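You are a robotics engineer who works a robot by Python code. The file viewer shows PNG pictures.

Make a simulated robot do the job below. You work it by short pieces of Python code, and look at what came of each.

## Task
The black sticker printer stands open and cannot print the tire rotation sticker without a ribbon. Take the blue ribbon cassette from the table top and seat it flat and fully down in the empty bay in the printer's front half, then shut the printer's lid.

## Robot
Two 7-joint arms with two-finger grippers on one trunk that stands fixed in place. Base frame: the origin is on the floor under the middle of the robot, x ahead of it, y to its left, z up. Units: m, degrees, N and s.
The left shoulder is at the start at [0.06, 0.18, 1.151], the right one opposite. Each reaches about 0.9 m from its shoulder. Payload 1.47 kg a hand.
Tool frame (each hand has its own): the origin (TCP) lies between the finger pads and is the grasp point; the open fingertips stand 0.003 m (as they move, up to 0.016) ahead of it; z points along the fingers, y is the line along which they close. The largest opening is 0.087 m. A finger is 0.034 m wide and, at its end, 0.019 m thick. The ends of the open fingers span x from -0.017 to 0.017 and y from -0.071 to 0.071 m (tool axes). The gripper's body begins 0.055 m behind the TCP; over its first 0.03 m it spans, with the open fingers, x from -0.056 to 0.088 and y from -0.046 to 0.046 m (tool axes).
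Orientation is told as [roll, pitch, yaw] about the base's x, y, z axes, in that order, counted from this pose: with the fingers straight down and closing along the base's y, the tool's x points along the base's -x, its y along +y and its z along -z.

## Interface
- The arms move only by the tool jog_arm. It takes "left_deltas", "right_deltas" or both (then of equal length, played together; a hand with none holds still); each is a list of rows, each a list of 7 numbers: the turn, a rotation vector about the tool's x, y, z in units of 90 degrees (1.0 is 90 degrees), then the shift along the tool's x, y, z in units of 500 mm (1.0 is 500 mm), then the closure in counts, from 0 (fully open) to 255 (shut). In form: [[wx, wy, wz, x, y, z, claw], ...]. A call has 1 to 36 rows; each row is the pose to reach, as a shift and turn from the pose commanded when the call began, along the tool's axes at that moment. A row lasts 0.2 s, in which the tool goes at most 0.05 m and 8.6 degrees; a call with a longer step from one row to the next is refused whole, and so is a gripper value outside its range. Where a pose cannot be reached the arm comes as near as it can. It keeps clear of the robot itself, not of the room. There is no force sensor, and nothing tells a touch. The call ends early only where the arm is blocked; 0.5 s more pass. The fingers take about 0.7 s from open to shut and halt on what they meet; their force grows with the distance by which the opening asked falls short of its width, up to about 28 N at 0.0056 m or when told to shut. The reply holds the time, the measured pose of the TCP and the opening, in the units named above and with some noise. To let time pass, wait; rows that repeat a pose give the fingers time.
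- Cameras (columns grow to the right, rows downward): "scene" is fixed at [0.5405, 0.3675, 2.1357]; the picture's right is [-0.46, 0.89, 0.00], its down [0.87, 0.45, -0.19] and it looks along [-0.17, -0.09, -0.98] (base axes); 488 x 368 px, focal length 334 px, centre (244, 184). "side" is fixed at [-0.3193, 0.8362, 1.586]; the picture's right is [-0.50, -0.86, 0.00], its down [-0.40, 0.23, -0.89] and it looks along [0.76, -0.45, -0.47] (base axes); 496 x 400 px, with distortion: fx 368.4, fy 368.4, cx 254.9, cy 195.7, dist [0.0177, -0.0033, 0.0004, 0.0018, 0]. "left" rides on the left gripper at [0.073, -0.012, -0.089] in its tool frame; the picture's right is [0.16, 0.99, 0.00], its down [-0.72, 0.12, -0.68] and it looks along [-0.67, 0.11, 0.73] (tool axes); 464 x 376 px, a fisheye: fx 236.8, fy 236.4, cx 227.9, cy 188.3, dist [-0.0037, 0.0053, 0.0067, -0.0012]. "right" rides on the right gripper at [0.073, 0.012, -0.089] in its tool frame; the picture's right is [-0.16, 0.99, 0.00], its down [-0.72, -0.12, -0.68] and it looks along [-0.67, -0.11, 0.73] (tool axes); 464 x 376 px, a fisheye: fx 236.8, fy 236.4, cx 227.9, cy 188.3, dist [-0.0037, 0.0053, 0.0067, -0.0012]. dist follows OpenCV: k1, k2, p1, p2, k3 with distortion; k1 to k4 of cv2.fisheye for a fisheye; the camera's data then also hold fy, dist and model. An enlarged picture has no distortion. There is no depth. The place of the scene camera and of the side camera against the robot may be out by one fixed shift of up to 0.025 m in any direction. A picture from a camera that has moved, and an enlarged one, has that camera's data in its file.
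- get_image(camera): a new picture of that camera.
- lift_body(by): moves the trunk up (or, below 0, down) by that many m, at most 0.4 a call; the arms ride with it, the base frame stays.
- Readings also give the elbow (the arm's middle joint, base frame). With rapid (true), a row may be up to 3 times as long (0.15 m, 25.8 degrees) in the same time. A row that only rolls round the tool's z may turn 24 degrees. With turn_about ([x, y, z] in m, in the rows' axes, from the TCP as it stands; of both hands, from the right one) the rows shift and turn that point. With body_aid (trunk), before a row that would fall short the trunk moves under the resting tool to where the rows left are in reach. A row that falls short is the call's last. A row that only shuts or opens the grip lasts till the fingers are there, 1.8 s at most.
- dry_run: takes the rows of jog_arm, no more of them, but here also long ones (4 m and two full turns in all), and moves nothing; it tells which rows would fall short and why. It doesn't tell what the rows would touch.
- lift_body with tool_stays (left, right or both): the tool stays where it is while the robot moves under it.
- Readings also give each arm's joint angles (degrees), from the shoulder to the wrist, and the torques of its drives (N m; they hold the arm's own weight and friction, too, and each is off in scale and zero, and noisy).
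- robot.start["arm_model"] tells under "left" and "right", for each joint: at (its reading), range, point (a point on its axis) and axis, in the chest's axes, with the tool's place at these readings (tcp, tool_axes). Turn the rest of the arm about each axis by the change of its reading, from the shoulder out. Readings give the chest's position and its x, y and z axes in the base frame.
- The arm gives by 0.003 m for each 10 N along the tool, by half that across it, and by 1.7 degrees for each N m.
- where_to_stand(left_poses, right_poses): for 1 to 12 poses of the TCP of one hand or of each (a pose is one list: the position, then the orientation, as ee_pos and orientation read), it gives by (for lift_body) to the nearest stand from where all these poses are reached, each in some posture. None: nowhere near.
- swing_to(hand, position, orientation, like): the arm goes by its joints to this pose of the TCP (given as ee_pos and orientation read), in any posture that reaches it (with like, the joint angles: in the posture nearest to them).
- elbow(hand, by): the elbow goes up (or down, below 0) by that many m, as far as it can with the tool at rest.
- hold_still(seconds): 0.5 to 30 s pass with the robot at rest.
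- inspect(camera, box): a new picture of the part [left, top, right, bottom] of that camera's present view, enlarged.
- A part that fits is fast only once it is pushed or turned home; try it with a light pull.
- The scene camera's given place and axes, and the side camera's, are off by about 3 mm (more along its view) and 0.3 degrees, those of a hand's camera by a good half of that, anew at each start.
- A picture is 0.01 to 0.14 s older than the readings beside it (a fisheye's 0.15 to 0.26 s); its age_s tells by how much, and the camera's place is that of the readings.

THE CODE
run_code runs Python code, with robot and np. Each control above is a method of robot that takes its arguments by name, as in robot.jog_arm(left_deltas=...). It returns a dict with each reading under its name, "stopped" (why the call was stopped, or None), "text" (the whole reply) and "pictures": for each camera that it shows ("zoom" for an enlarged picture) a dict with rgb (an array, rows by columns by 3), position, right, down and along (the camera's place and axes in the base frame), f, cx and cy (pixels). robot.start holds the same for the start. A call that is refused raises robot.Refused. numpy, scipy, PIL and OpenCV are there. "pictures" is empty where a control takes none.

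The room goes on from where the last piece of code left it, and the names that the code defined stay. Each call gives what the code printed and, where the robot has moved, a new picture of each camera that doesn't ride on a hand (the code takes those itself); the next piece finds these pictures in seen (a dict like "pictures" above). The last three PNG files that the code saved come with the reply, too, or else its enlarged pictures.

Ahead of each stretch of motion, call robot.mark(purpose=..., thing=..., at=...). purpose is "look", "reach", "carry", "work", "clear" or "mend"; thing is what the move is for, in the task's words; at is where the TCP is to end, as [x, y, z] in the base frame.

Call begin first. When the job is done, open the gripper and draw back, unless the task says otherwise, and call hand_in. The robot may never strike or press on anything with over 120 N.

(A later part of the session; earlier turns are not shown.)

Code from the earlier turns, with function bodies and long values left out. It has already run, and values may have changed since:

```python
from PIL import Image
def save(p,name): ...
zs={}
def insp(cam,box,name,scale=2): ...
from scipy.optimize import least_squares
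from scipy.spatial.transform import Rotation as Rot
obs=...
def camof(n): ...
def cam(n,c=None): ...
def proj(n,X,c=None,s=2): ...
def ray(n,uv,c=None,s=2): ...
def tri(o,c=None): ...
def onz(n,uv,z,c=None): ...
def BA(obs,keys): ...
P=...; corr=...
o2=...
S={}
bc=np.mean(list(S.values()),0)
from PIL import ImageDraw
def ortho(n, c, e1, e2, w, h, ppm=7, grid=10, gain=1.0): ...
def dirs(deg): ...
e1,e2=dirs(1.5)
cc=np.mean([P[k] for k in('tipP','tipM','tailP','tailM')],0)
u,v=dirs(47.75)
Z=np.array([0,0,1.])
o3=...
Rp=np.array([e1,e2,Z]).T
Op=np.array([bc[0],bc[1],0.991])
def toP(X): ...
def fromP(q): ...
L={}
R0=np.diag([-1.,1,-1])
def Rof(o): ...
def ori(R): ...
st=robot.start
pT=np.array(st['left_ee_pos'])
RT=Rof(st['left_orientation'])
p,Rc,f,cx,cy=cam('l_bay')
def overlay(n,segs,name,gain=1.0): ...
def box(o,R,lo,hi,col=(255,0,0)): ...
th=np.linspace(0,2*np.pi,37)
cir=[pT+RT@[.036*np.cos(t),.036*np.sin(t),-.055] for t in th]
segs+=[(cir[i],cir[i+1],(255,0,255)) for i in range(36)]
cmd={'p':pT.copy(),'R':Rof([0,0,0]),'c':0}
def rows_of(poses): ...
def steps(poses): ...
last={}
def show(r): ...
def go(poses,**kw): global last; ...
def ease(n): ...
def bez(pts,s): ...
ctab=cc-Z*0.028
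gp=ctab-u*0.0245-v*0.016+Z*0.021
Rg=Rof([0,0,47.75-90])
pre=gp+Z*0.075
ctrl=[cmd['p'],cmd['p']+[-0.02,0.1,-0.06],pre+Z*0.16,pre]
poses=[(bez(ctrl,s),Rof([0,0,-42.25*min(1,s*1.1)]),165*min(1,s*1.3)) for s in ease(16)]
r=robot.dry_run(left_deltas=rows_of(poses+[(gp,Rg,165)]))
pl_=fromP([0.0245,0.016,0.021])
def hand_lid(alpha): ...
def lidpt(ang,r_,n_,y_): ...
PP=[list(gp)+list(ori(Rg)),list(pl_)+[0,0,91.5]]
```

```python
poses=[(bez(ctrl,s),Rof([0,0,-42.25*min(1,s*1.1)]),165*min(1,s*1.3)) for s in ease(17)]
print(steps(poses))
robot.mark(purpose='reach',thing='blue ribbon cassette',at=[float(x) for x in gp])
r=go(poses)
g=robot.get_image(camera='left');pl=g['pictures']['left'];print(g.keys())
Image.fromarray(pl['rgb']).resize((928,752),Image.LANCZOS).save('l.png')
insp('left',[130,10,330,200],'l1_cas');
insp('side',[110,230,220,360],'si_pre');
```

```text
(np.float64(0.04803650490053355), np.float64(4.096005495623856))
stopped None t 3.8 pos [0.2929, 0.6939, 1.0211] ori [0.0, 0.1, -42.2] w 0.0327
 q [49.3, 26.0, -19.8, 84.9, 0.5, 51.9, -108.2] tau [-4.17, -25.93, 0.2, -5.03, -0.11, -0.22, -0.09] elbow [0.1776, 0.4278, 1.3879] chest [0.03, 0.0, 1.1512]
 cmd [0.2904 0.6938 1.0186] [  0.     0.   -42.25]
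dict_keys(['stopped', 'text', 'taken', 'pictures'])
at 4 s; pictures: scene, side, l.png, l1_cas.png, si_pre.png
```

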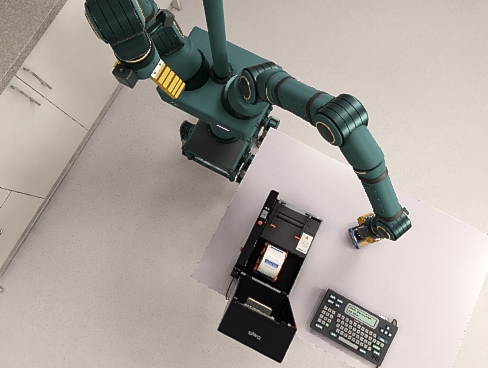

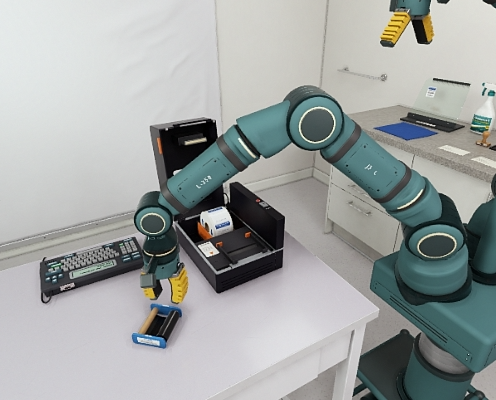

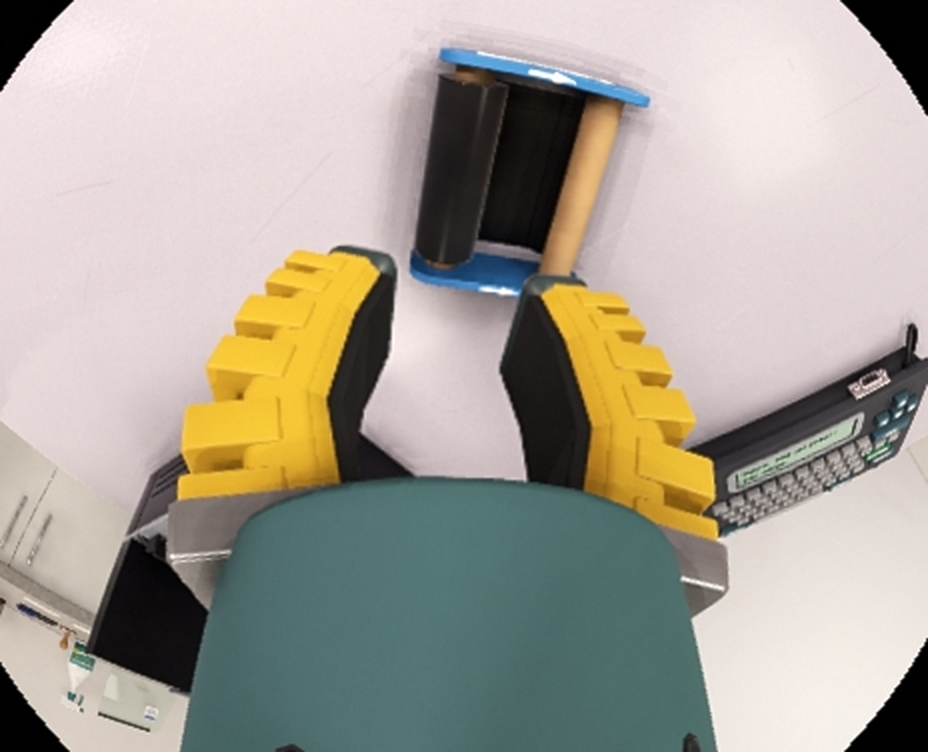

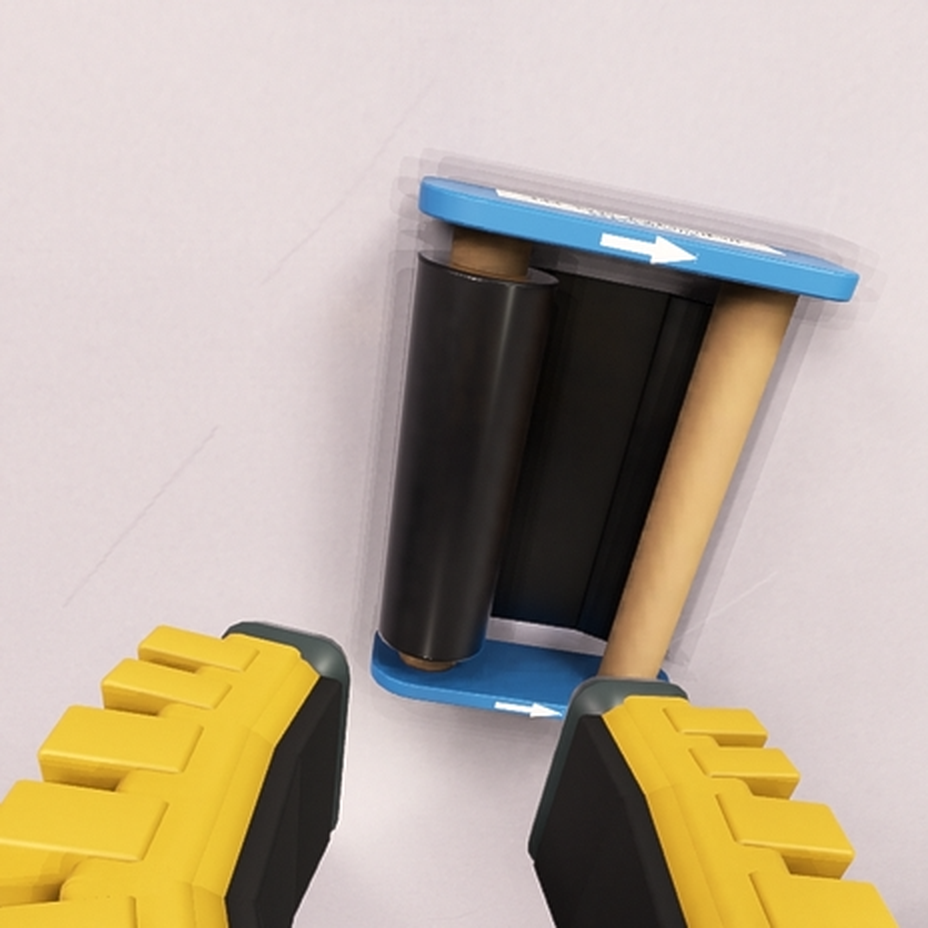

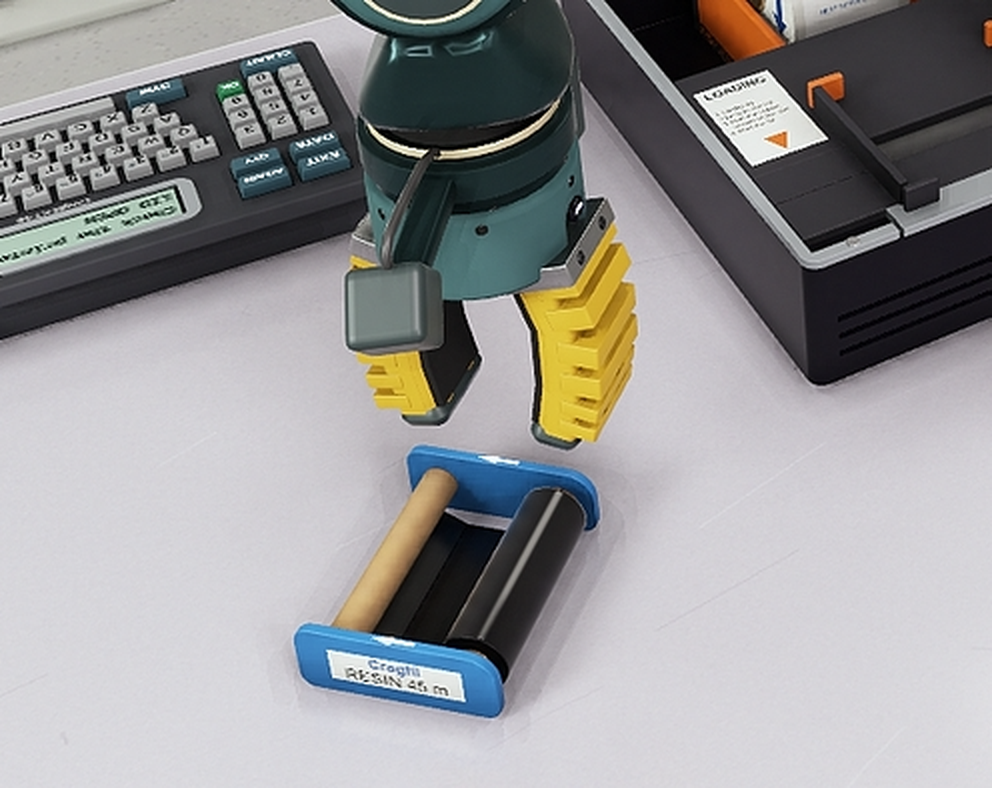

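```python
z0=zs['l_bay']; Rc0=np.array([z0['right'],z0['down'],z0['along']]).T
camT=RT.T@(np.array(z0['position'])-pT); camR=RT.T@Rc0
print(camT,camR.T)
z1=zs['l1_cas']; Rc1=np.array([z1['right'],z1['down'],z1['along']]).T
R1=Rof(last['left_orientation']); print(R1.T@(np.array(z1['position'])-last['left_ee_pos']),(R1.T@Rc1).T)
for i in range(3):
    g=robot.get_image(camera='left');print(g['pictures']['left']['position'],g['pictures']['left']['along'])
print(g['text'],g['taken'])
o4={'tipP':(697,259),'tailP':(601,240),'tipM':(561,713),'tailM':(495,705)}
for k,uv in o4.items():
    print(k,proj('l1_cas',P[k],{})-uv, (onz('l1_cas',uv,P[k][2],{})-P[k])*1000)
insp('side',[135,262,195,312],'si_f1');
insp('left',[150,105,310,230],'l1_f');
```

```text
[ 0.0721 -0.0109 -0.0894] [[ 0.1565  0.9876  0.001 ]
 [-0.7225  0.1151 -0.6818]
 [-0.6735  0.106   0.7316]]
[ 0.075  -0.0116 -0.0895] [[ 0.1576  0.9875 -0.0007]
 [-0.7247  0.1151 -0.6794]
 [-0.6708  0.1076  0.7337]]
[0.2297 0.7356 1.1107] [ 0.5683 -0.37   -0.7349]
[0.2297 0.7356 1.1107] [ 0.5683 -0.37   -0.7349]
[0.2297 0.7356 1.1107] [ 0.5683 -0.37   -0.7349]
taken 
tipP [ 0.5013 13.6044] [-1.7325  0.5997  0.    ]
tailP [ 0.597  12.1937] [-1.452   0.6047  0.    ]
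tipM [ 0.7414 13.9866] [-3.4865  1.6523  0.    ]
tailM [-1.374 12.638] [-2.7283  2.013   0.    ]
at 4 s; pictures: si_f1.png, l1_f.png
```

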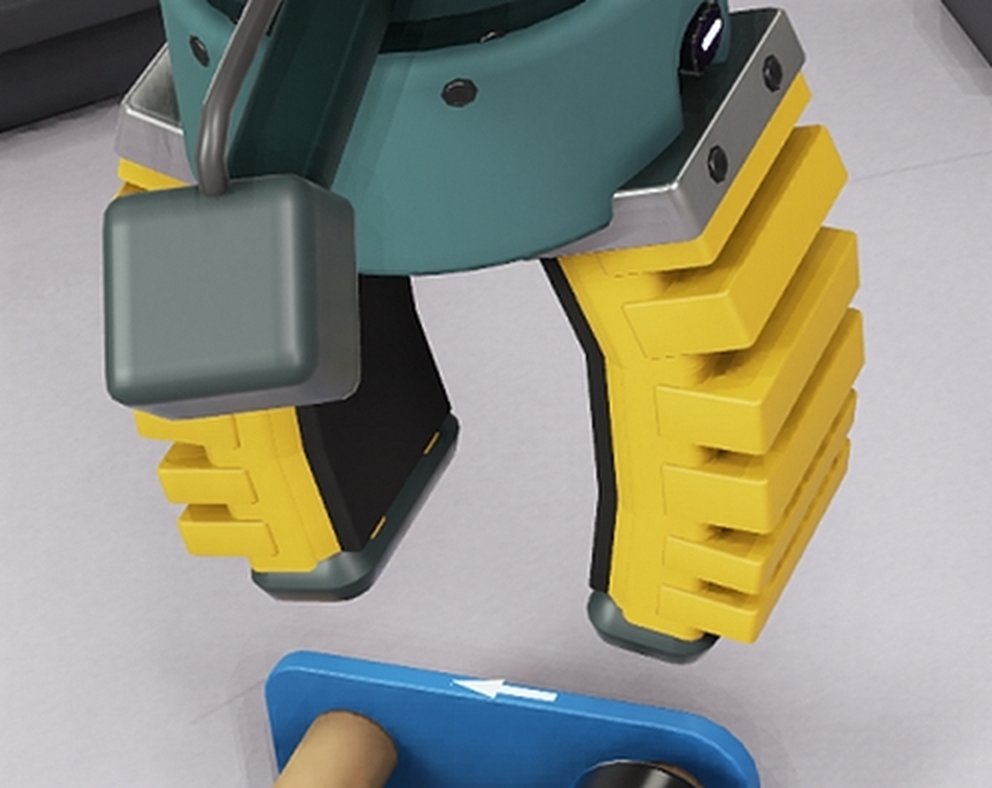

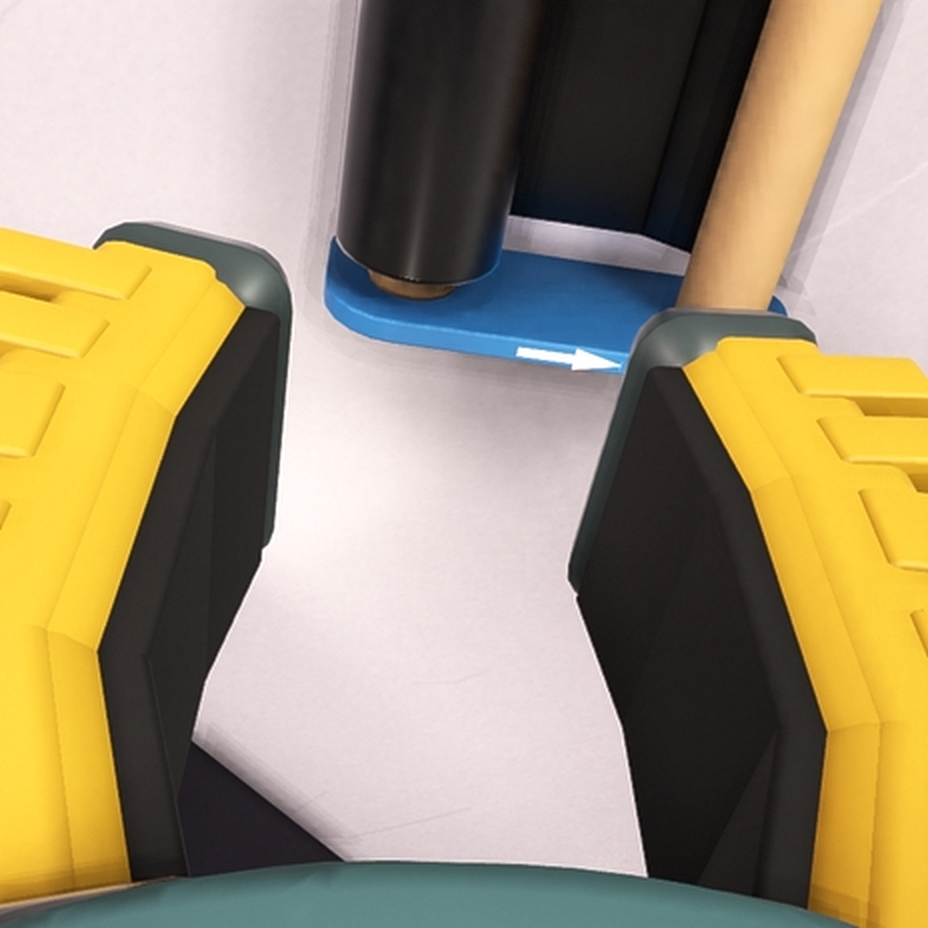

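```python
def phys(n):
    k=camof(n); return 'l' if k.startswith('l') else k
def cam(n,c=None):
    z=zs[n]; c=corr if c is None else c
    R=np.array([z['right'],z['down'],z['along']]).T
    u_,s,vt=np.linalg.svd(R); R=u_@vt
    p=np.array(z['position'],float)
    k=phys(n)
    if k in c:
        if k in('sc','si'): p=p+c[k][:3]; R=Rot.from_rotvec(c[k][3:]).as_matrix()@R
        else: p=p+R@c[k][:3]; R=R@Rot.from_rotvec(c[k][3:]).as_matrix()
    kk='v'+camof(n)
    if kk in c: p=p+c[kk][:3]; R=Rot.from_rotvec(c[kk][3:]).as_matrix()@R
    return p,R,z['f'],z['cx'],z['cy']
def BA(obs,keys,verbose=True,extra=None):
    names=list(obs); X0=np.array([tri(obs[n],{}) for n in names])
    def unpack(x):
        c={k:x[6*i:6*i+6].copy() for i,k in enumerate(keys)}
        sh=x[6*len(keys):6*len(keys)+3]
        for k in ('sc','si'): c[k][:3]+=sh
        return c,sh,x[6*len(keys)+3:].reshape(-1,3)
    def res(x):
        c,sh,X=unpack(x); r=[]
        cs={}
        for n,Pt in zip(names,X):
            for v_,uv in obs[n].items():
                if v_ not in cs: cs[v_]=cam(v_,c)
                p,R,f,cx,cy=cs[v_]; q=(Pt-p)@R
                r+=[((f*q[0]/q[2]+cx)*2-.5-uv[0])/1.5,((f*q[1]/q[2]+cy)*2-.5-uv[1])/1.5]
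        for i,k in enumerate(keys):
            sp,sr=(0.003,0.3) if k in('sc','si') else ((0.0004,0.05) if k[0]=='v' else (0.0015,0.17))
            r+=list(x[6*i:6*i+3]/sp)+list(x[6*i+3:6*i+6]/np.radians(sr))
        r+=list(sh/0.015)
        if extra: r+=list(extra(c,dict(zip(names,X))))
        return np.array(r)
    s=least_squares(res,np.r_[np.zeros(6*len(keys)+3),X0.ravel()],x_scale=0.001,loss='soft_l1',f_scale=2.0)
    c,sh,X=unpack(s.x)
    cov=np.linalg.inv(s.jac.T@s.jac); sd=np.sqrt(np.diag(cov))[6*len(keys)+3:].reshape(-1,3)
    print('cost',s.cost,'shift',sh)
    for k in c: print(k,c[k][:3]*1000,np.degrees(c[k][3:]))
    if verbose:
      for n,Pt,e in zip(names,X,sd): print(n,Pt,np.round(e*1000,1),[np.round(proj(v_,Pt,c)-uv,1).tolist() for v_,uv in obs[n].items()])
    return c,dict(zip(names,X))
for k,uv in o4.items(): obs[k]['l1_cas']=uv
obs['headP']=o3['headP'];obs['headM']=o3['headM'];obs['hingeP_in']=o3['hingeP_in'];obs['hingeP_out']=o3['hingeP_out']
obs['lmagP']=o3['lmagP'];obs['lmagM']=o3['lmagM']
corr,P=BA(obs,['sc','si','l','r','vl','vl1'])
cc=np.mean([P[k] for k in('tipP','tipM','tailP','tailM')],0);print(cc)
dv=P['tipP']+P['tailP']-P['tipM']-P['tailM'];print(np.degrees(np.arctan2(dv[1],dv[0]))-90,np.linalg.norm(dv)/2)
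pt1=np.array([0.2920,0.6946,1.0213]);Rt1=Rof([0,0.05,-42.25])
for k,o in {'capL_near':{'l1_f':(280,270),'si_f1':(596,625)},'padL_end':{'l1_f':(279,317),'si_f1':(590,587)},'padR_end':{'l1_f':(648,367),'si_f1':(358,550)},'padR_far':{'l1_f':(577,596),'si_f1':(451,413)},
  'padL_j2':{'l1_f':(176,415),'si_f1':(616,510)},'padL_j1':{'l1_f':(98,652),'si_f1':(605,355)}}.items():
    X=tri(o);print(k,Rt1.T@(X-pt1)*1000,[np.round(proj(v_,X)-uv,1).tolist() for v_,uv in o.items()])
tx,ty,tz=Rt1.T
ortho('si_f1',pt1+tx*0.017,ty,-tz,110,90,ppm=8,grid=5).save('o1.png')
ortho('l1_f',pt1+tx*0.017,ty,-tz,110,90,ppm=8,grid=5).save('o2.png')
```

```text
cost 14.167002193706576 shift [-0.0078  0.0017 -0.0101]
sc [ -6.4633   1.0012 -10.7896] [-0.0067 -0.275   0.0334]
si [-9.4061  2.5345 -9.761 ] [ 0.1054  0.1991 -0.0964]
l [ 1.5729  0.2934 -0.2368] [-0.0203 -0.0292 -0.0723]
r [-1.0804  0.2216  0.5875] [-0.0163 -0.0724 -0.0184]
vl [-0.0453  0.102  -0.0735] [-0.0069  0.0025  0.0028]
vl1 [ 0.0232 -0.0249  0.1002] [-0.0025 -0.0047  0.    ]
A [0.3968 0.5565 0.988 ] [1.  1.1 1.6] [[0.3, -0.6], [-0.1, 2.9], [0.4, -0.0], [0.5, 0.0]]
B [0.3978 0.5202 0.9878] [1.1 1.1 1.6] [[1.0, 0.8], [-0.2, 0.1], [0.4, 0.1]]
C [0.4581 0.5218 0.9878] [1.1 1.1 1.6] [[0.1, 0.3], [1.0, -0.1], [0.2, 0.0], [-0.4, 0.5]]
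D [0.4575 0.558  0.9877] [1.1 1.1 1.6] [[0.8, 1.1], [-0.3, 0.6], [0.5, 0.2], [0.4, -0.3]]
tri [0.4006 0.5382 0.9874] [1.1 1.1 1.6] [[-0.7, 0.5], [0.9, 0.0], [0.0, 0.0], [-0.0, -0.6]]
magP [0.3301 0.5414 0.9883] [1.1 1.1 1.6] [[0.1, -0.3], [-0.6, -0.5], [-0.7, -0.0], [0.1, 0.3]]
magM [0.3341 0.396  0.9877] [1.1 1.2 1.7] [[0.2, -0.2], [-0.5, -0.1], [-0.3, -0.1]]
lamp [0.4438 0.3754 1.0834] [1.1 1.1 1.6] [[-0.3, -0.0], [0.4, 0.1], [-0.4, -0.1], [-0.2, -0.1]]
feed [0.4153 0.3745 1.0862] [1.1 1.1 1.6] [[-0.3, -0.6], [0.8, 0.1], [-1.9, -1.3], [-0.7, 0.2]]
tipP [0.2681 0.7604 0.9465] [1.1 1.1 1.7] [[0.5, 0.1], [-0.0, 0.1], [-0.2, 0.2], [-0.4, 0.3]]
tailP [0.2571 0.7484 0.9471] [1.1 1.1 1.7] [[-1.1, 0.2], [-0.0, -0.9], [-0.5, -0.4], [0.2, -0.5]]
tipM [0.3336 0.7009 0.9464] [1.1 1.1 1.6] [[0.4, -1.0], [-0.1, 0.6], [0.5, 0.4], [0.8, 0.9]]
tailM [0.3224 0.689  0.947 ] [1.1 1.1 1.6] [[-0.6, 0.4], [0.1, -0.6], [-0.8, -0.1], [-0.6, -0.2]]
headP [0.641  0.5029 1.2184] [1.2 1.1 1.6] [[1.4, -0.4], [0.0, -0.7], [1.3, 2.1]]
headM [0.6427 0.4355 1.2183] [1.2 1.2 1.6] [[0.4, 0.8], [0.6, 1.1], [-0.4, -0.5]]
hingeP_in [0.6053 0.5368 0.9884] [1.2 1.2 1.8] [[-1.2, -0.6], [-0.2, -0.2], [-0.9, -1.3]]
hingeP_out [0.6047 0.5609 0.9889] [1.2 1.2 1.8] [[-0.3, -0.1], [-0.7, -0.4], [0.2, -0.1]]
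lmagP [0.6464 0.5495 1.2607] [1.2 1.2 1.6] [[-0.6, -0.1], [-0.5, -0.6]]
lmagM [0.6508 0.4042 1.2605] [1.3 1.2 1.7] [[-0.8, -0.0], [-0.7, -0.9]]
[0.2953 0.7247 0.9467]
47.723132210194734 0.08840507050651476
capL_near [ 16.7888 -15.9474  12.5209] [[2.7, -3.7], [2.1, -2.3]]
padL_end [ 15.6669 -15.3305   6.7188] [[3.4, -5.1], [2.6, -3.2]]
padR_end [15.9245 17.8019  6.4638] [[6.4, -3.9], [4.6, -2.2]]
padR_far [-12.6853  17.6604   7.0452] [[2.3, -5.4], [2.2, -4.1]]
padL_j2 [ 16.5509 -21.4539  -9.6627] [[5.6, -13.0], [4.1, -7.5]]
padL_j1 [ 16.6582 -22.372  -35.9091] [[0.7, -6.8], [0.5, -3.2]]
at 4 s; pictures: o1.png, o2.png
```

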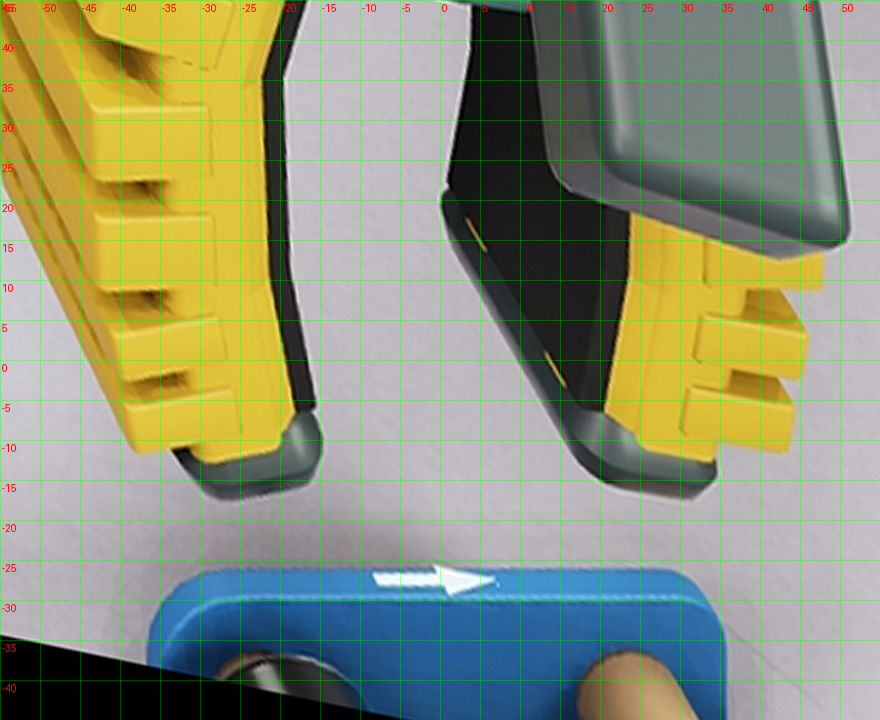

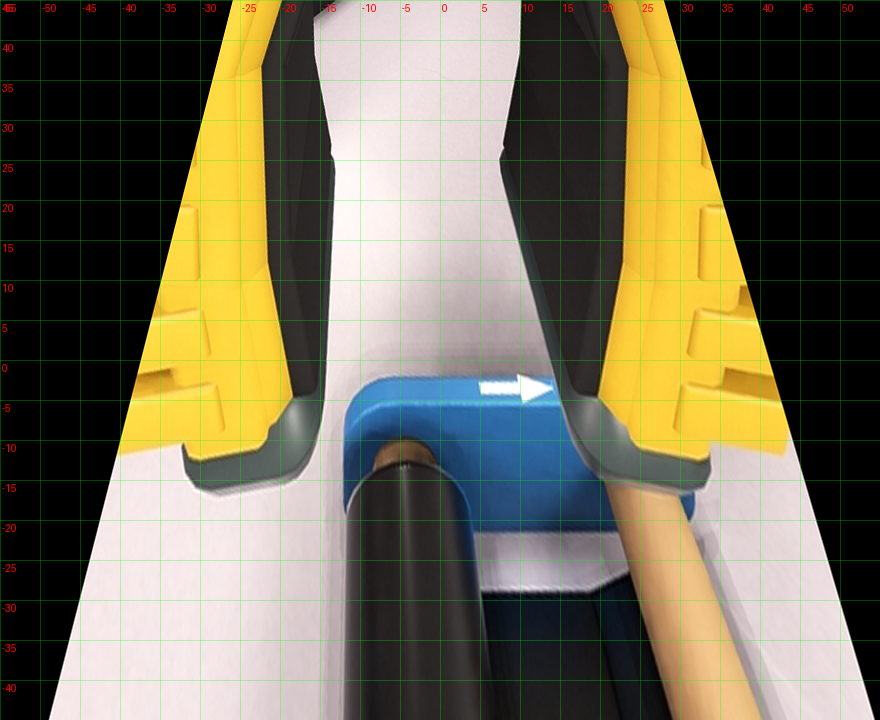

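```python
u,v=dirs(47.72)
d=np.array([-0.0008,-0.0006,-0.0808])
p0=cmd['p'].copy()
poses=[(p0+d*s,cmd['R'],176) for s in ease(7)]
print(steps(poses))
robot.mark(purpose='reach',thing='blue ribbon cassette',at=[0.291,0.695,0.940])
r=go(poses)
insp('left',[150,60,350,260],'l2_cas');print(zs['l2_cas']['position'])
insp('side',[120,285,200,355],'si_g');
```

```text
(np.float64(0.01719781841217637), np.float64(0.0))
stopped None t 5.5 pos [0.2915, 0.6932, 0.9373] ori [0.0, 0.1, -42.2] w 0.0285
 q [52.7, 33.9, -17.9, 86.1, 2.6, 42.8, -109.8] tau [-3.96, -27.79, 0.04, -4.28, -0.12, -0.19, -0.07] elbow [0.1936, 0.456, 1.3472] chest [0.03, 0.0, 1.1512]
 cmd [0.2896 0.6932 0.9378] [  0.     0.   -42.25]
[0.2285 0.7349 1.0261]
at 6 s; pictures: scene, side, l2_cas.png, si_g.png
```

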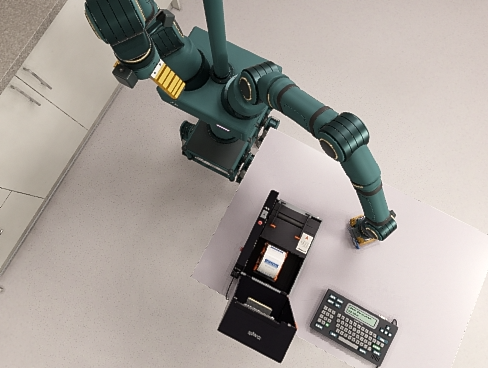

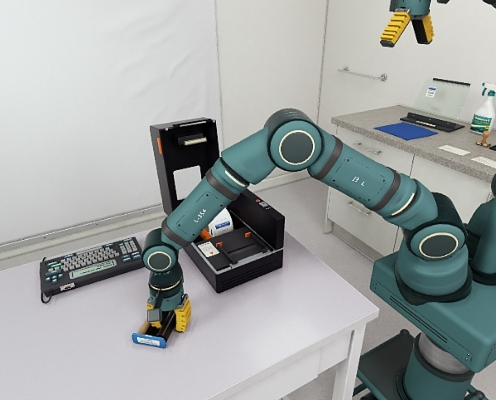

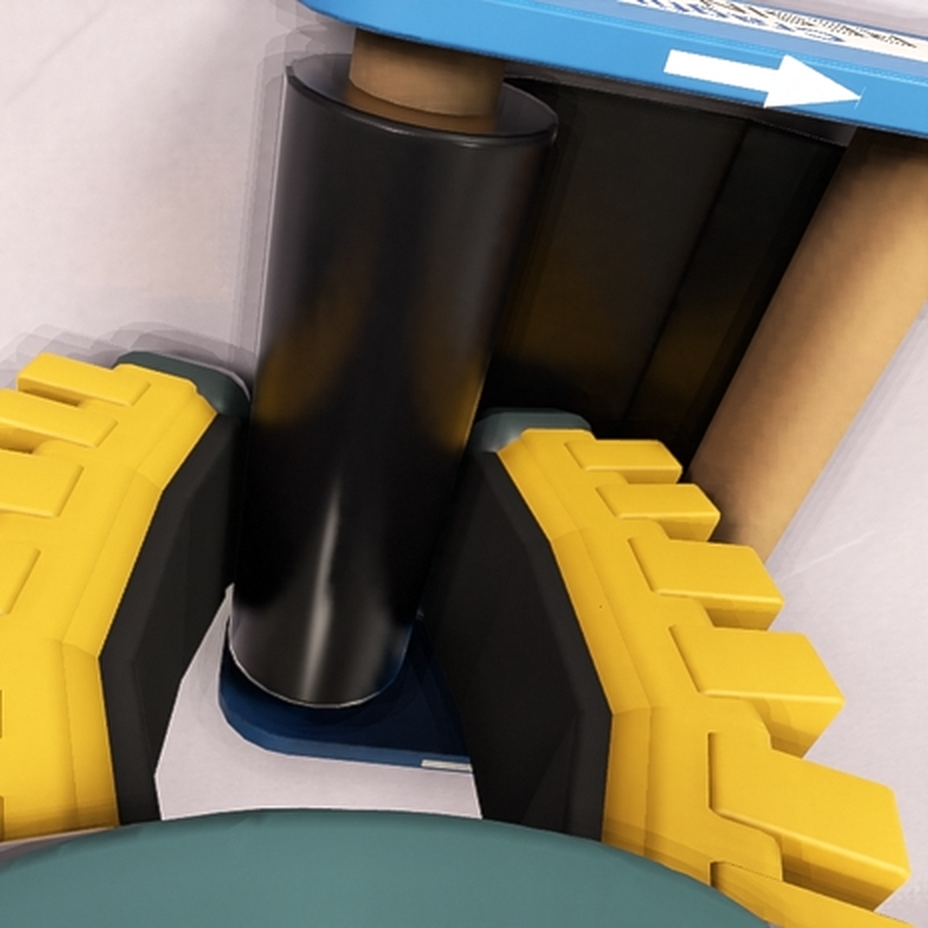

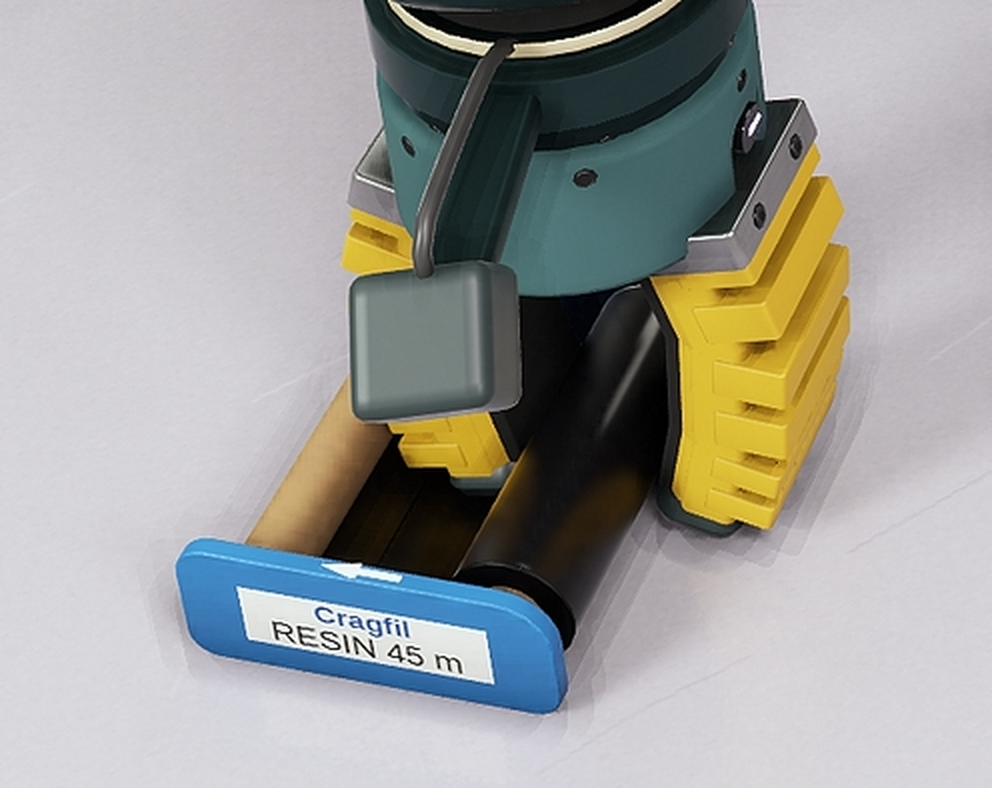

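```python
print(proj('si_g',np.array([P['tipP'],P['tailP']])),proj('l2_cas',np.array([P['tipP'],P['tailP']])))
p1=cmd['p']+Z*0.0025
robot.mark(purpose='reach',thing='blue ribbon cassette',at=[0.291,0.694,0.940])
r=go([(p1,cmd['R'],176),(p1,cmd['R'],220)])
insp('left',[130,20,400,290],'l3_cas');print(zs['l3_cas']['position'])
insp('side',[120,285,200,355],'si_g2');
```

```text
[[321.647  565.831 ]
 [401.3094 578.1373]] [[869.9299 102.7892]
 [677.0942  66.176 ]]
stopped None t 6.4 pos [0.2883, 0.6934, 0.9408] ori [0.2, 0.2, -42.3] w 0.0189
 q [52.5, 33.2, -18.0, 86.5, 2.4, 42.9, -109.8] tau [-4.03, -25.42, -0.03, -3.98, -0.14, -0.18, -0.08] elbow [0.1894, 0.4564, 1.3519] chest [0.0299, -0.0003, 1.1513]
 cmd [0.2896 0.6932 0.9403] [  0.     0.   -42.25]
[0.2279 0.7332 1.0316]
at 6 s; pictures: scene, side, l3_cas.png, si_g2.png
```

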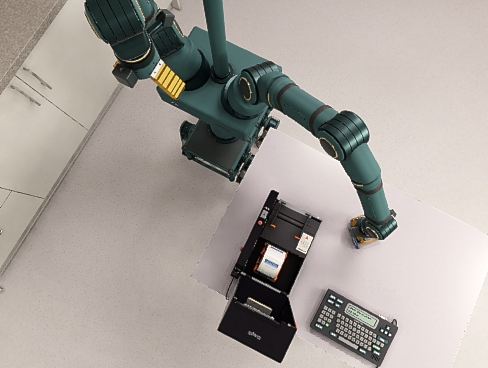

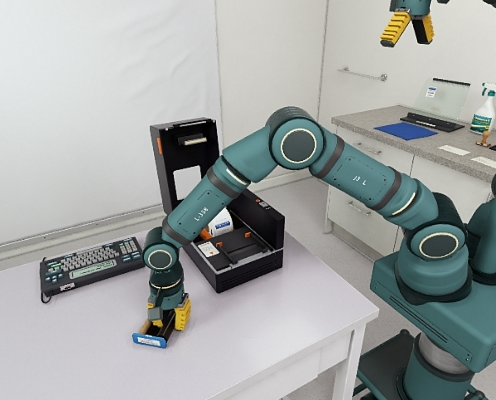

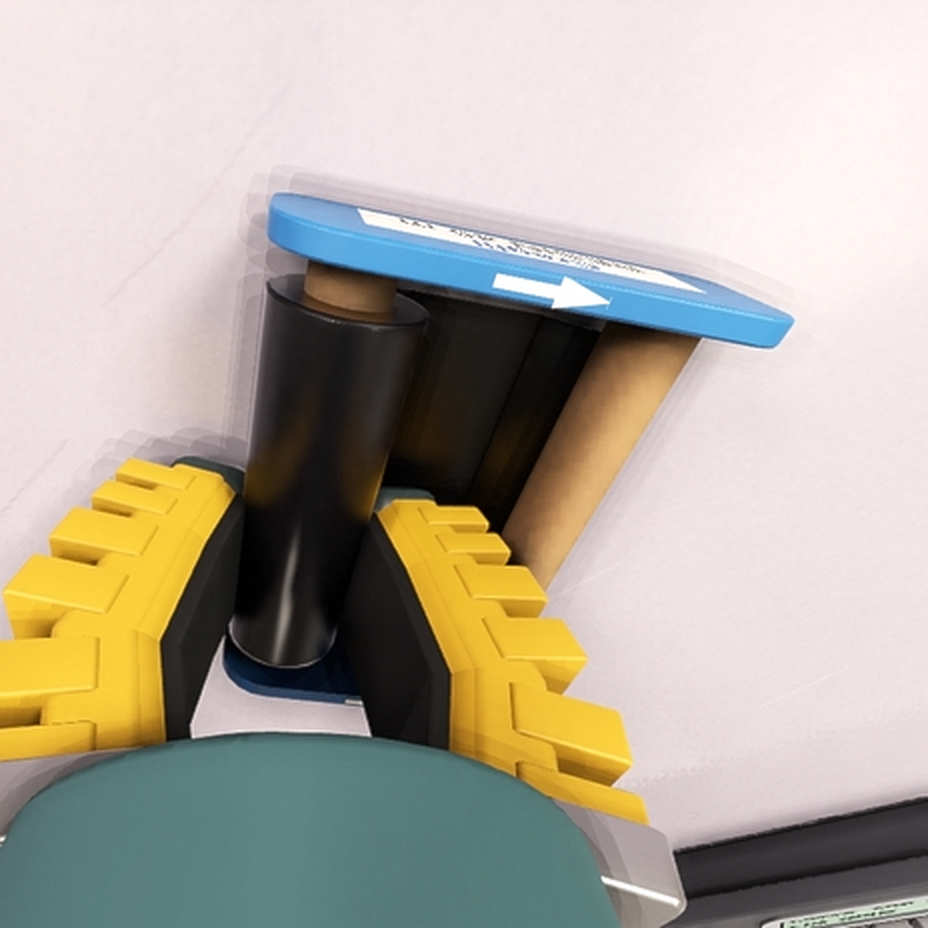

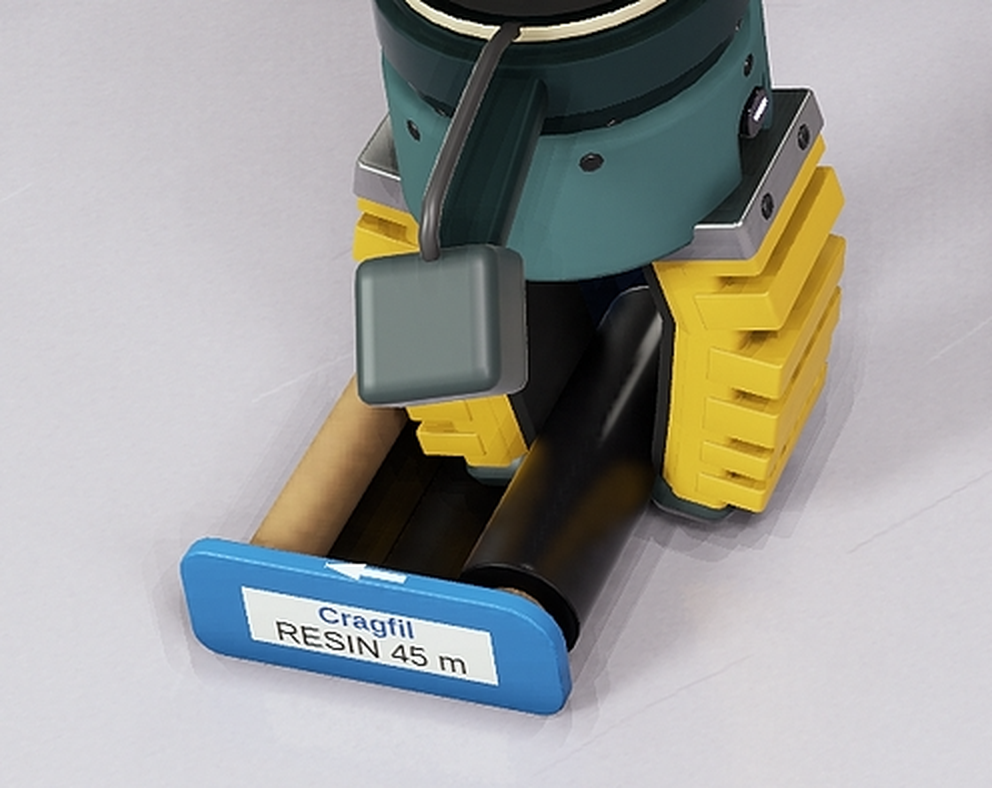

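```python
for k,o in o2.items(): S[k]=tri(o)
bc=np.mean(list(S.values()),0)
ux=(S['oM']+S['oP']-S['dM']-S['dP'])/2; vy=(S['oP']+S['dP']-S['oM']-S['dM'])/2
print(bc,ux,vy,np.degrees(np.arctan2(ux[1],ux[0])),np.degrees(np.arctan2(vy[1],vy[0]))-90)
deck=np.mean([P[k][2] for k in 'ABCD']);print(deck)
e1,e2=dirs(1.5);Rp=np.array([e1,e2,Z]).T
Op=np.array([bc[0],bc[1],deck])-e1*0.0005
# where the cassette lies now, from the side view
ca=(onz('si_g2',(325,565),P['tipP'][2])+onz('si_g2',(406,578),P['tailP'][2]))/2-v*0.0442
cb=(onz('l3_cas',(611,302),P['tipP'][2])+onz('l3_cas',(494,281),P['tailP'][2]))/2-v*0.0442
print(cc,ca,cb)
cnow=(ca+cb)/2-u*0.0003-Z*0.028
# true TCP in the fitted frame, from the camera's place
pc1=cam('l1_cas')[0]; tcp1=np.array([0.2915,0.6964,1.0215]); 
camT2=Rt1.T@(pc1-tcp1); camR2=Rt1.T@cam('l1_cas')[1]; print(camT2)
def tool_from(n):
    p_,R_,*_=cam(n); Rt=R_@camR2.T; return p_-Rt@camT2,Rt
t3,R3=tool_from('l3_cas');print(t3,ori(R3),'cmd',cmd['p'])
c_in=R3.T@(cnow-t3);print('cassette bottom centre in tool',c_in)
Rpl=Rof([0,0,91.5]); tpl=Op-Rpl@c_in; print('place TCP',tpl)
off=np.array([0.0008,0.002,0])  # fitted frame minus commanded
hov=tpl-off+Z*0.032
p0=cmd['p'].copy()
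ctrl=[p0,p0+Z*0.17,hov+[-0.03,0.06,0.09],hov+Z*0.06,hov]
n=26; ss=ease(n); tt=np.arange(1,n+1)/n
def sm(x): x=np.clip(x,0,1); return x*x*(3-2*x)
def trap(x,a=0.2):
    x=np.clip(x,0,1); vmax=1/(1-a)
    return np.where(x<a,vmax*x*x/(2*a),np.where(x>1-a,1-vmax*(1-x)**2/(2*a),vmax*(x-a/2)))
poses=[(bez(ctrl,s),Rof([0,0,-42.25+133.75*float(trap((t-0.08)/0.76))]),220) for s,t in zip(ss,tt)]
print(steps(poses))
for q in poses[::2]:
    cs=[toP(q[0]+q[1]@(c_in+[a,b,0])) for a in(-.046,.046) for b in(-.038,.038)]
    print(q[0],round(ori(q[1])[2]),'min yP',round(min(c[1] for c in cs),3),'zP',round(cs[0][2],3))
print(robot.dry_run(left_deltas=rows_of(poses+[(tpl,Rpl,220)]))['text'])
```

```text
[0.382  0.4623 0.9993] [0.0861 0.0023 0.0004] [-0.0024  0.0904  0.0002] 1.552367592291473 1.5056623083172838
0.9878300617602873
[0.2953 0.7247 0.9467] [0.295  0.724  0.9468] [0.2966 0.7238 0.9468]
[ 0.0723 -0.011  -0.0896]
[0.2899 0.6943 0.9424] [  0.14     0.0323 -42.1703] cmd [0.2896 0.6932 0.9403]
cassette bottom centre in tool [0.0155 0.0256 0.0236]
place TCP [0.4066 0.4785 1.0115]
(np.float64(0.023495613544717093), np.float64(8.460905870445373))
[0.2896 0.6932 0.9432] -42 min yP 0.203 zP -0.068
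[0.2903 0.692  0.9642] -41 min yP 0.202 zP -0.047
[0.2939 0.6853 0.9981] -33 min yP 0.198 zP -0.013
[0.303  0.6687 1.0356] -17 min yP 0.187 zP 0.024
[0.3181 0.641  1.0685] 0 min yP 0.167 zP 0.057
[0.3376 0.6051 1.0914] 17 min yP 0.116 zP 0.08
[0.3583 0.5667 1.1025] 33 min yP 0.062 zP 0.091
[0.3768 0.532  1.1024] 50 min yP 0.015 zP 0.091
[0.3908 0.5054 1.0937] 67 min yP -0.018 zP 0.082
[0.3997 0.4885 1.08  ] 83 min yP -0.037 zP 0.068
[0.4041 0.4799 1.0649] 91 min yP -0.045 zP 0.053
[0.4056 0.477  1.0521] 92 min yP -0.047 zP 0.041
[0.4058 0.4765 1.0445] 92 min yP -0.048 zP 0.033
every row is in reach
at 6 s; pictures: scene, side
```

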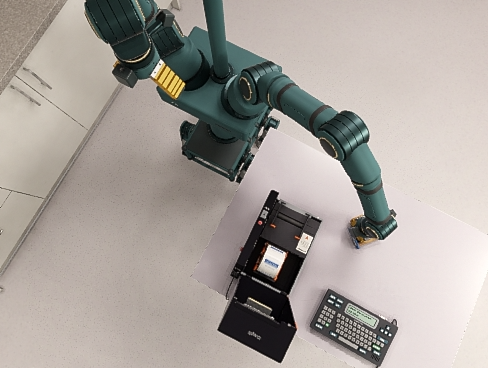

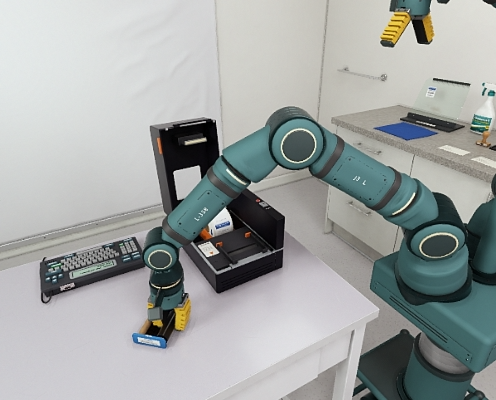

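```python
robot.mark(purpose='carry',thing='blue ribbon cassette',at=[float(x) for x in tpl])
r=go(poses)
insp('left',[130,20,400,290],'l4_cas');print(zs['l4_cas']['position'])
insp('side',[195,195,290,285],'si_h');
insp('scene',[250,185,330,255],'sc_h');
```

```text
stopped None t 11.9 pos [0.4064, 0.4782, 1.0424] ori [0.0, -0.3, 91.6] w 0.0169
 q [0.5, 19.2, -42.6, 109.9, -3.7, 42.6, 54.1] tau [-4.67, -14.8, 1.05, -4.53, 0.06, -0.18, -0.13] elbow [0.2061, 0.3204, 1.4551] chest [0.0301, -0.0001, 1.1514]
 cmd [0.4058 0.4765 1.0435] [ 0.   0.  91.5]
[0.4209 0.4061 1.1317]
at 12 s; pictures: scene, side, l4_cas.png, si_h.png, sc_h.png
```

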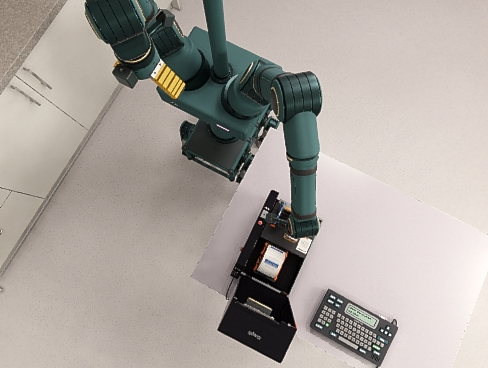

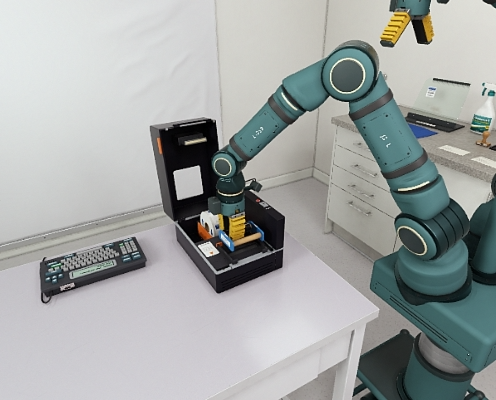

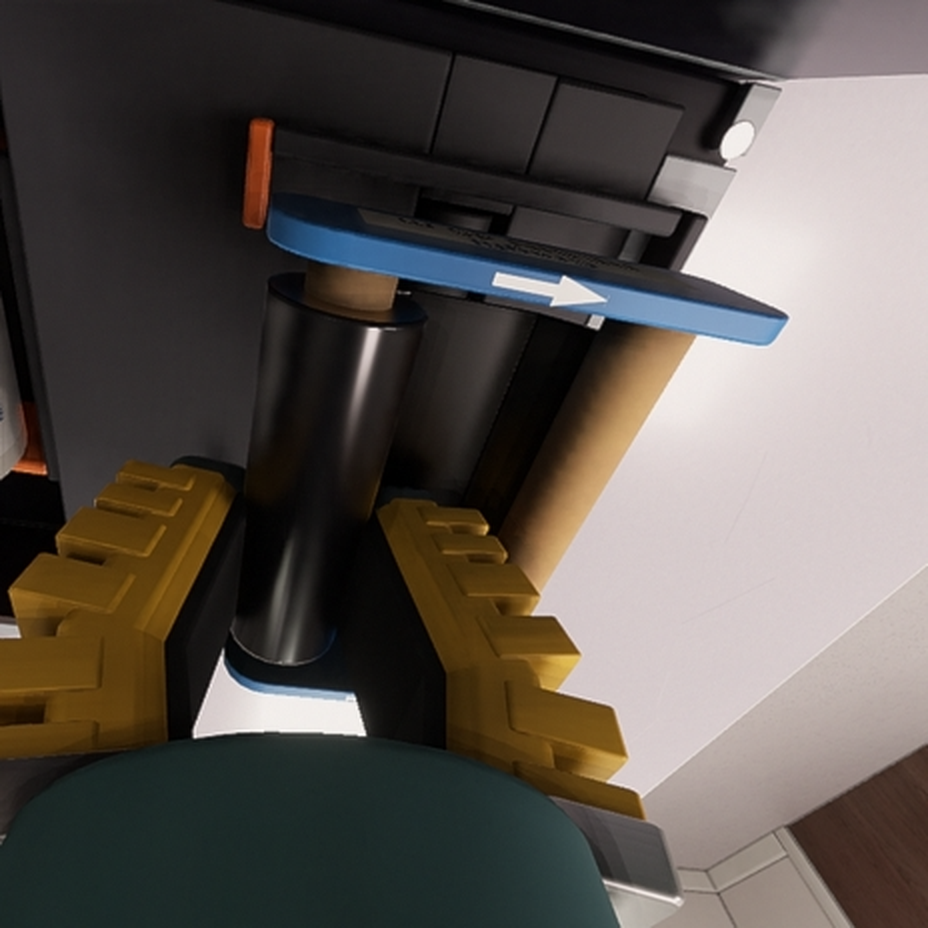

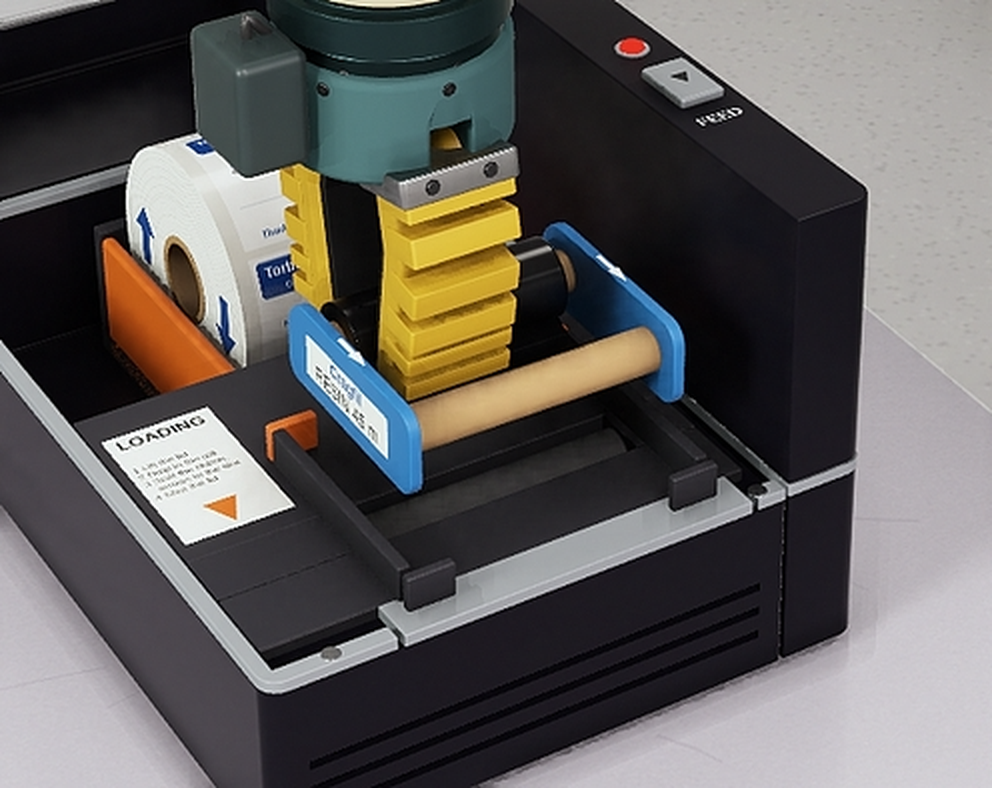

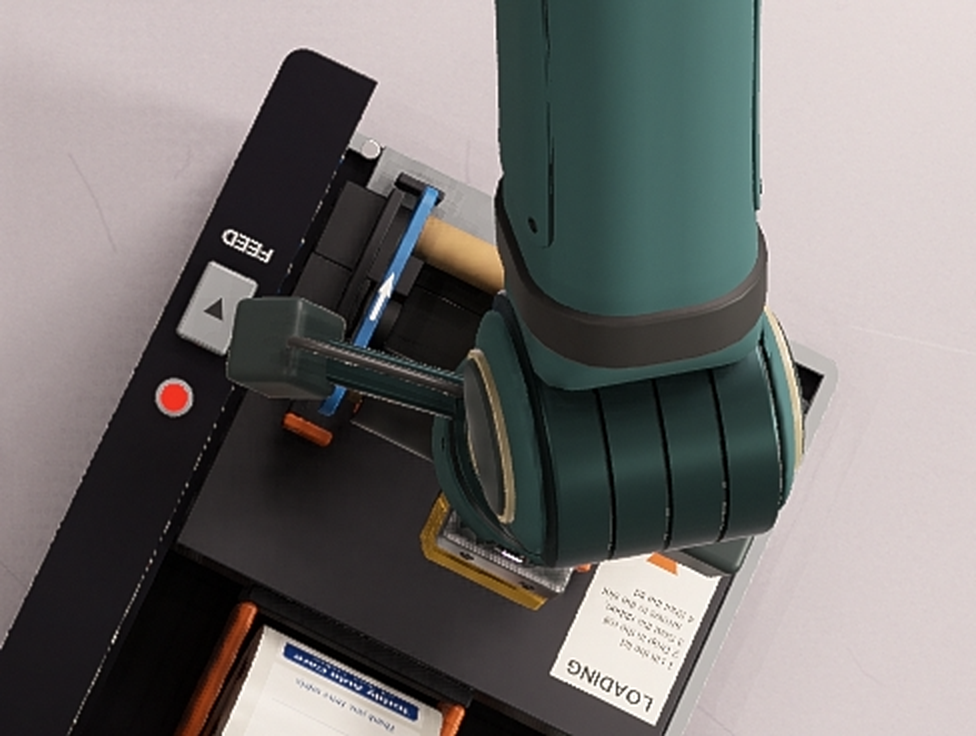

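```python
print('hand cam check',proj('l4_cas',P['magM'])-(737,139),proj('l4_cas',S['oM'])-(259,172))
print('side check',proj('si_h',P['lamp'])-(631,47),proj('si_h',P['magP'])-(331,653),'scene',proj('sc_h',P['lamp'])-(174,397),proj('sc_h',P['magM'])-(371,149))
M={'tipP':[.0083,.0442,.028],'tailP':[-.0077,.0442,.028],'tipM':[.0083,-.0442,.028],'tailM':[-.0077,-.0442,.028]}
def fitcas(ob,x0,wt=1.0):
    def pose(x): return fromP(x[:3]),Rp@Rot.from_euler('xyz',x[3:],degrees=True).as_matrix()@Rot.from_euler('z',180,degrees=True).as_matrix()
    def res(x):
        o,R=pose(x); return np.r_[np.concatenate([proj(n,o+R@M[k])-uv for n,k,uv in ob]),x[3:5]/wt]
    s=least_squares(res,x0,x_scale=[.001]*3+[1]*3); print('cassette in bay axes (mm)',s.x[:3]*1000,'deg',s.x[3:],'res',np.round(s.fun,1))
    return pose(s.x)
ob=[('si_h','tipP',(629,281)),('si_h','tailP',(599,254)),('si_h','tipM',(367,367)),('si_h','tailM',(340,340)),('sc_h','tipP',(393,273)),('sc_h','tailP',(373,319)),('l4_cas','tipP',(607,300)),('l4_cas','tailP',(493,279))]
oc,Rc_=fitcas(ob,np.array([0,0,.03,0,0,0.]),3)
def cas_segs(o,R): return box(o,R,[-.038,.042,0],[.038,.046,.028],(255,255,0))+box(o,R,[-.038,-.046,0],[.038,-.042,.028],(255,255,0))
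bay=box(Op,Rp,[-.041,-.049,0],[.041,.049,.012],(0,255,0))
overlay('si_h',cas_segs(oc,Rc_)+bay,'o1.png',1.3);overlay('l4_cas',cas_segs(oc,Rc_)+bay,'o2.png',1.5);overlay('sc_h',cas_segs(oc,Rc_)+bay,'o3.png',1.3)
t4,R4=tool_from('l4_cas');print(t4,ori(R4),toP(t4+R4@c_in)*1000)
```

```text
hand cam check [-6.6515  1.0382] [-5.978   5.1233]
side check [ 0.1745 -0.5995] [-0.1884 -0.1064] scene [ 0.2916 -0.3174] [-1.1972 -0.5071]
cassette in bay axes (mm) [ 0.7068  0.0858 32.2946] deg [ 0.0419 -0.4588 -0.0085] res [-2.1 -2.1 -0.1  0.3  0.2 -0.1  1.2  0.1  1.4 -3.6 -0.5 -2.8 -2.6 -0.   0.3 -0.3  0.  -0.2]
[0.4065 0.4783 1.0428] [-0.0518 -0.2875 91.5356] [-0.1033 -0.0261 31.2356]
at 12 s; pictures: o1.png, o2.png, o3.png
```

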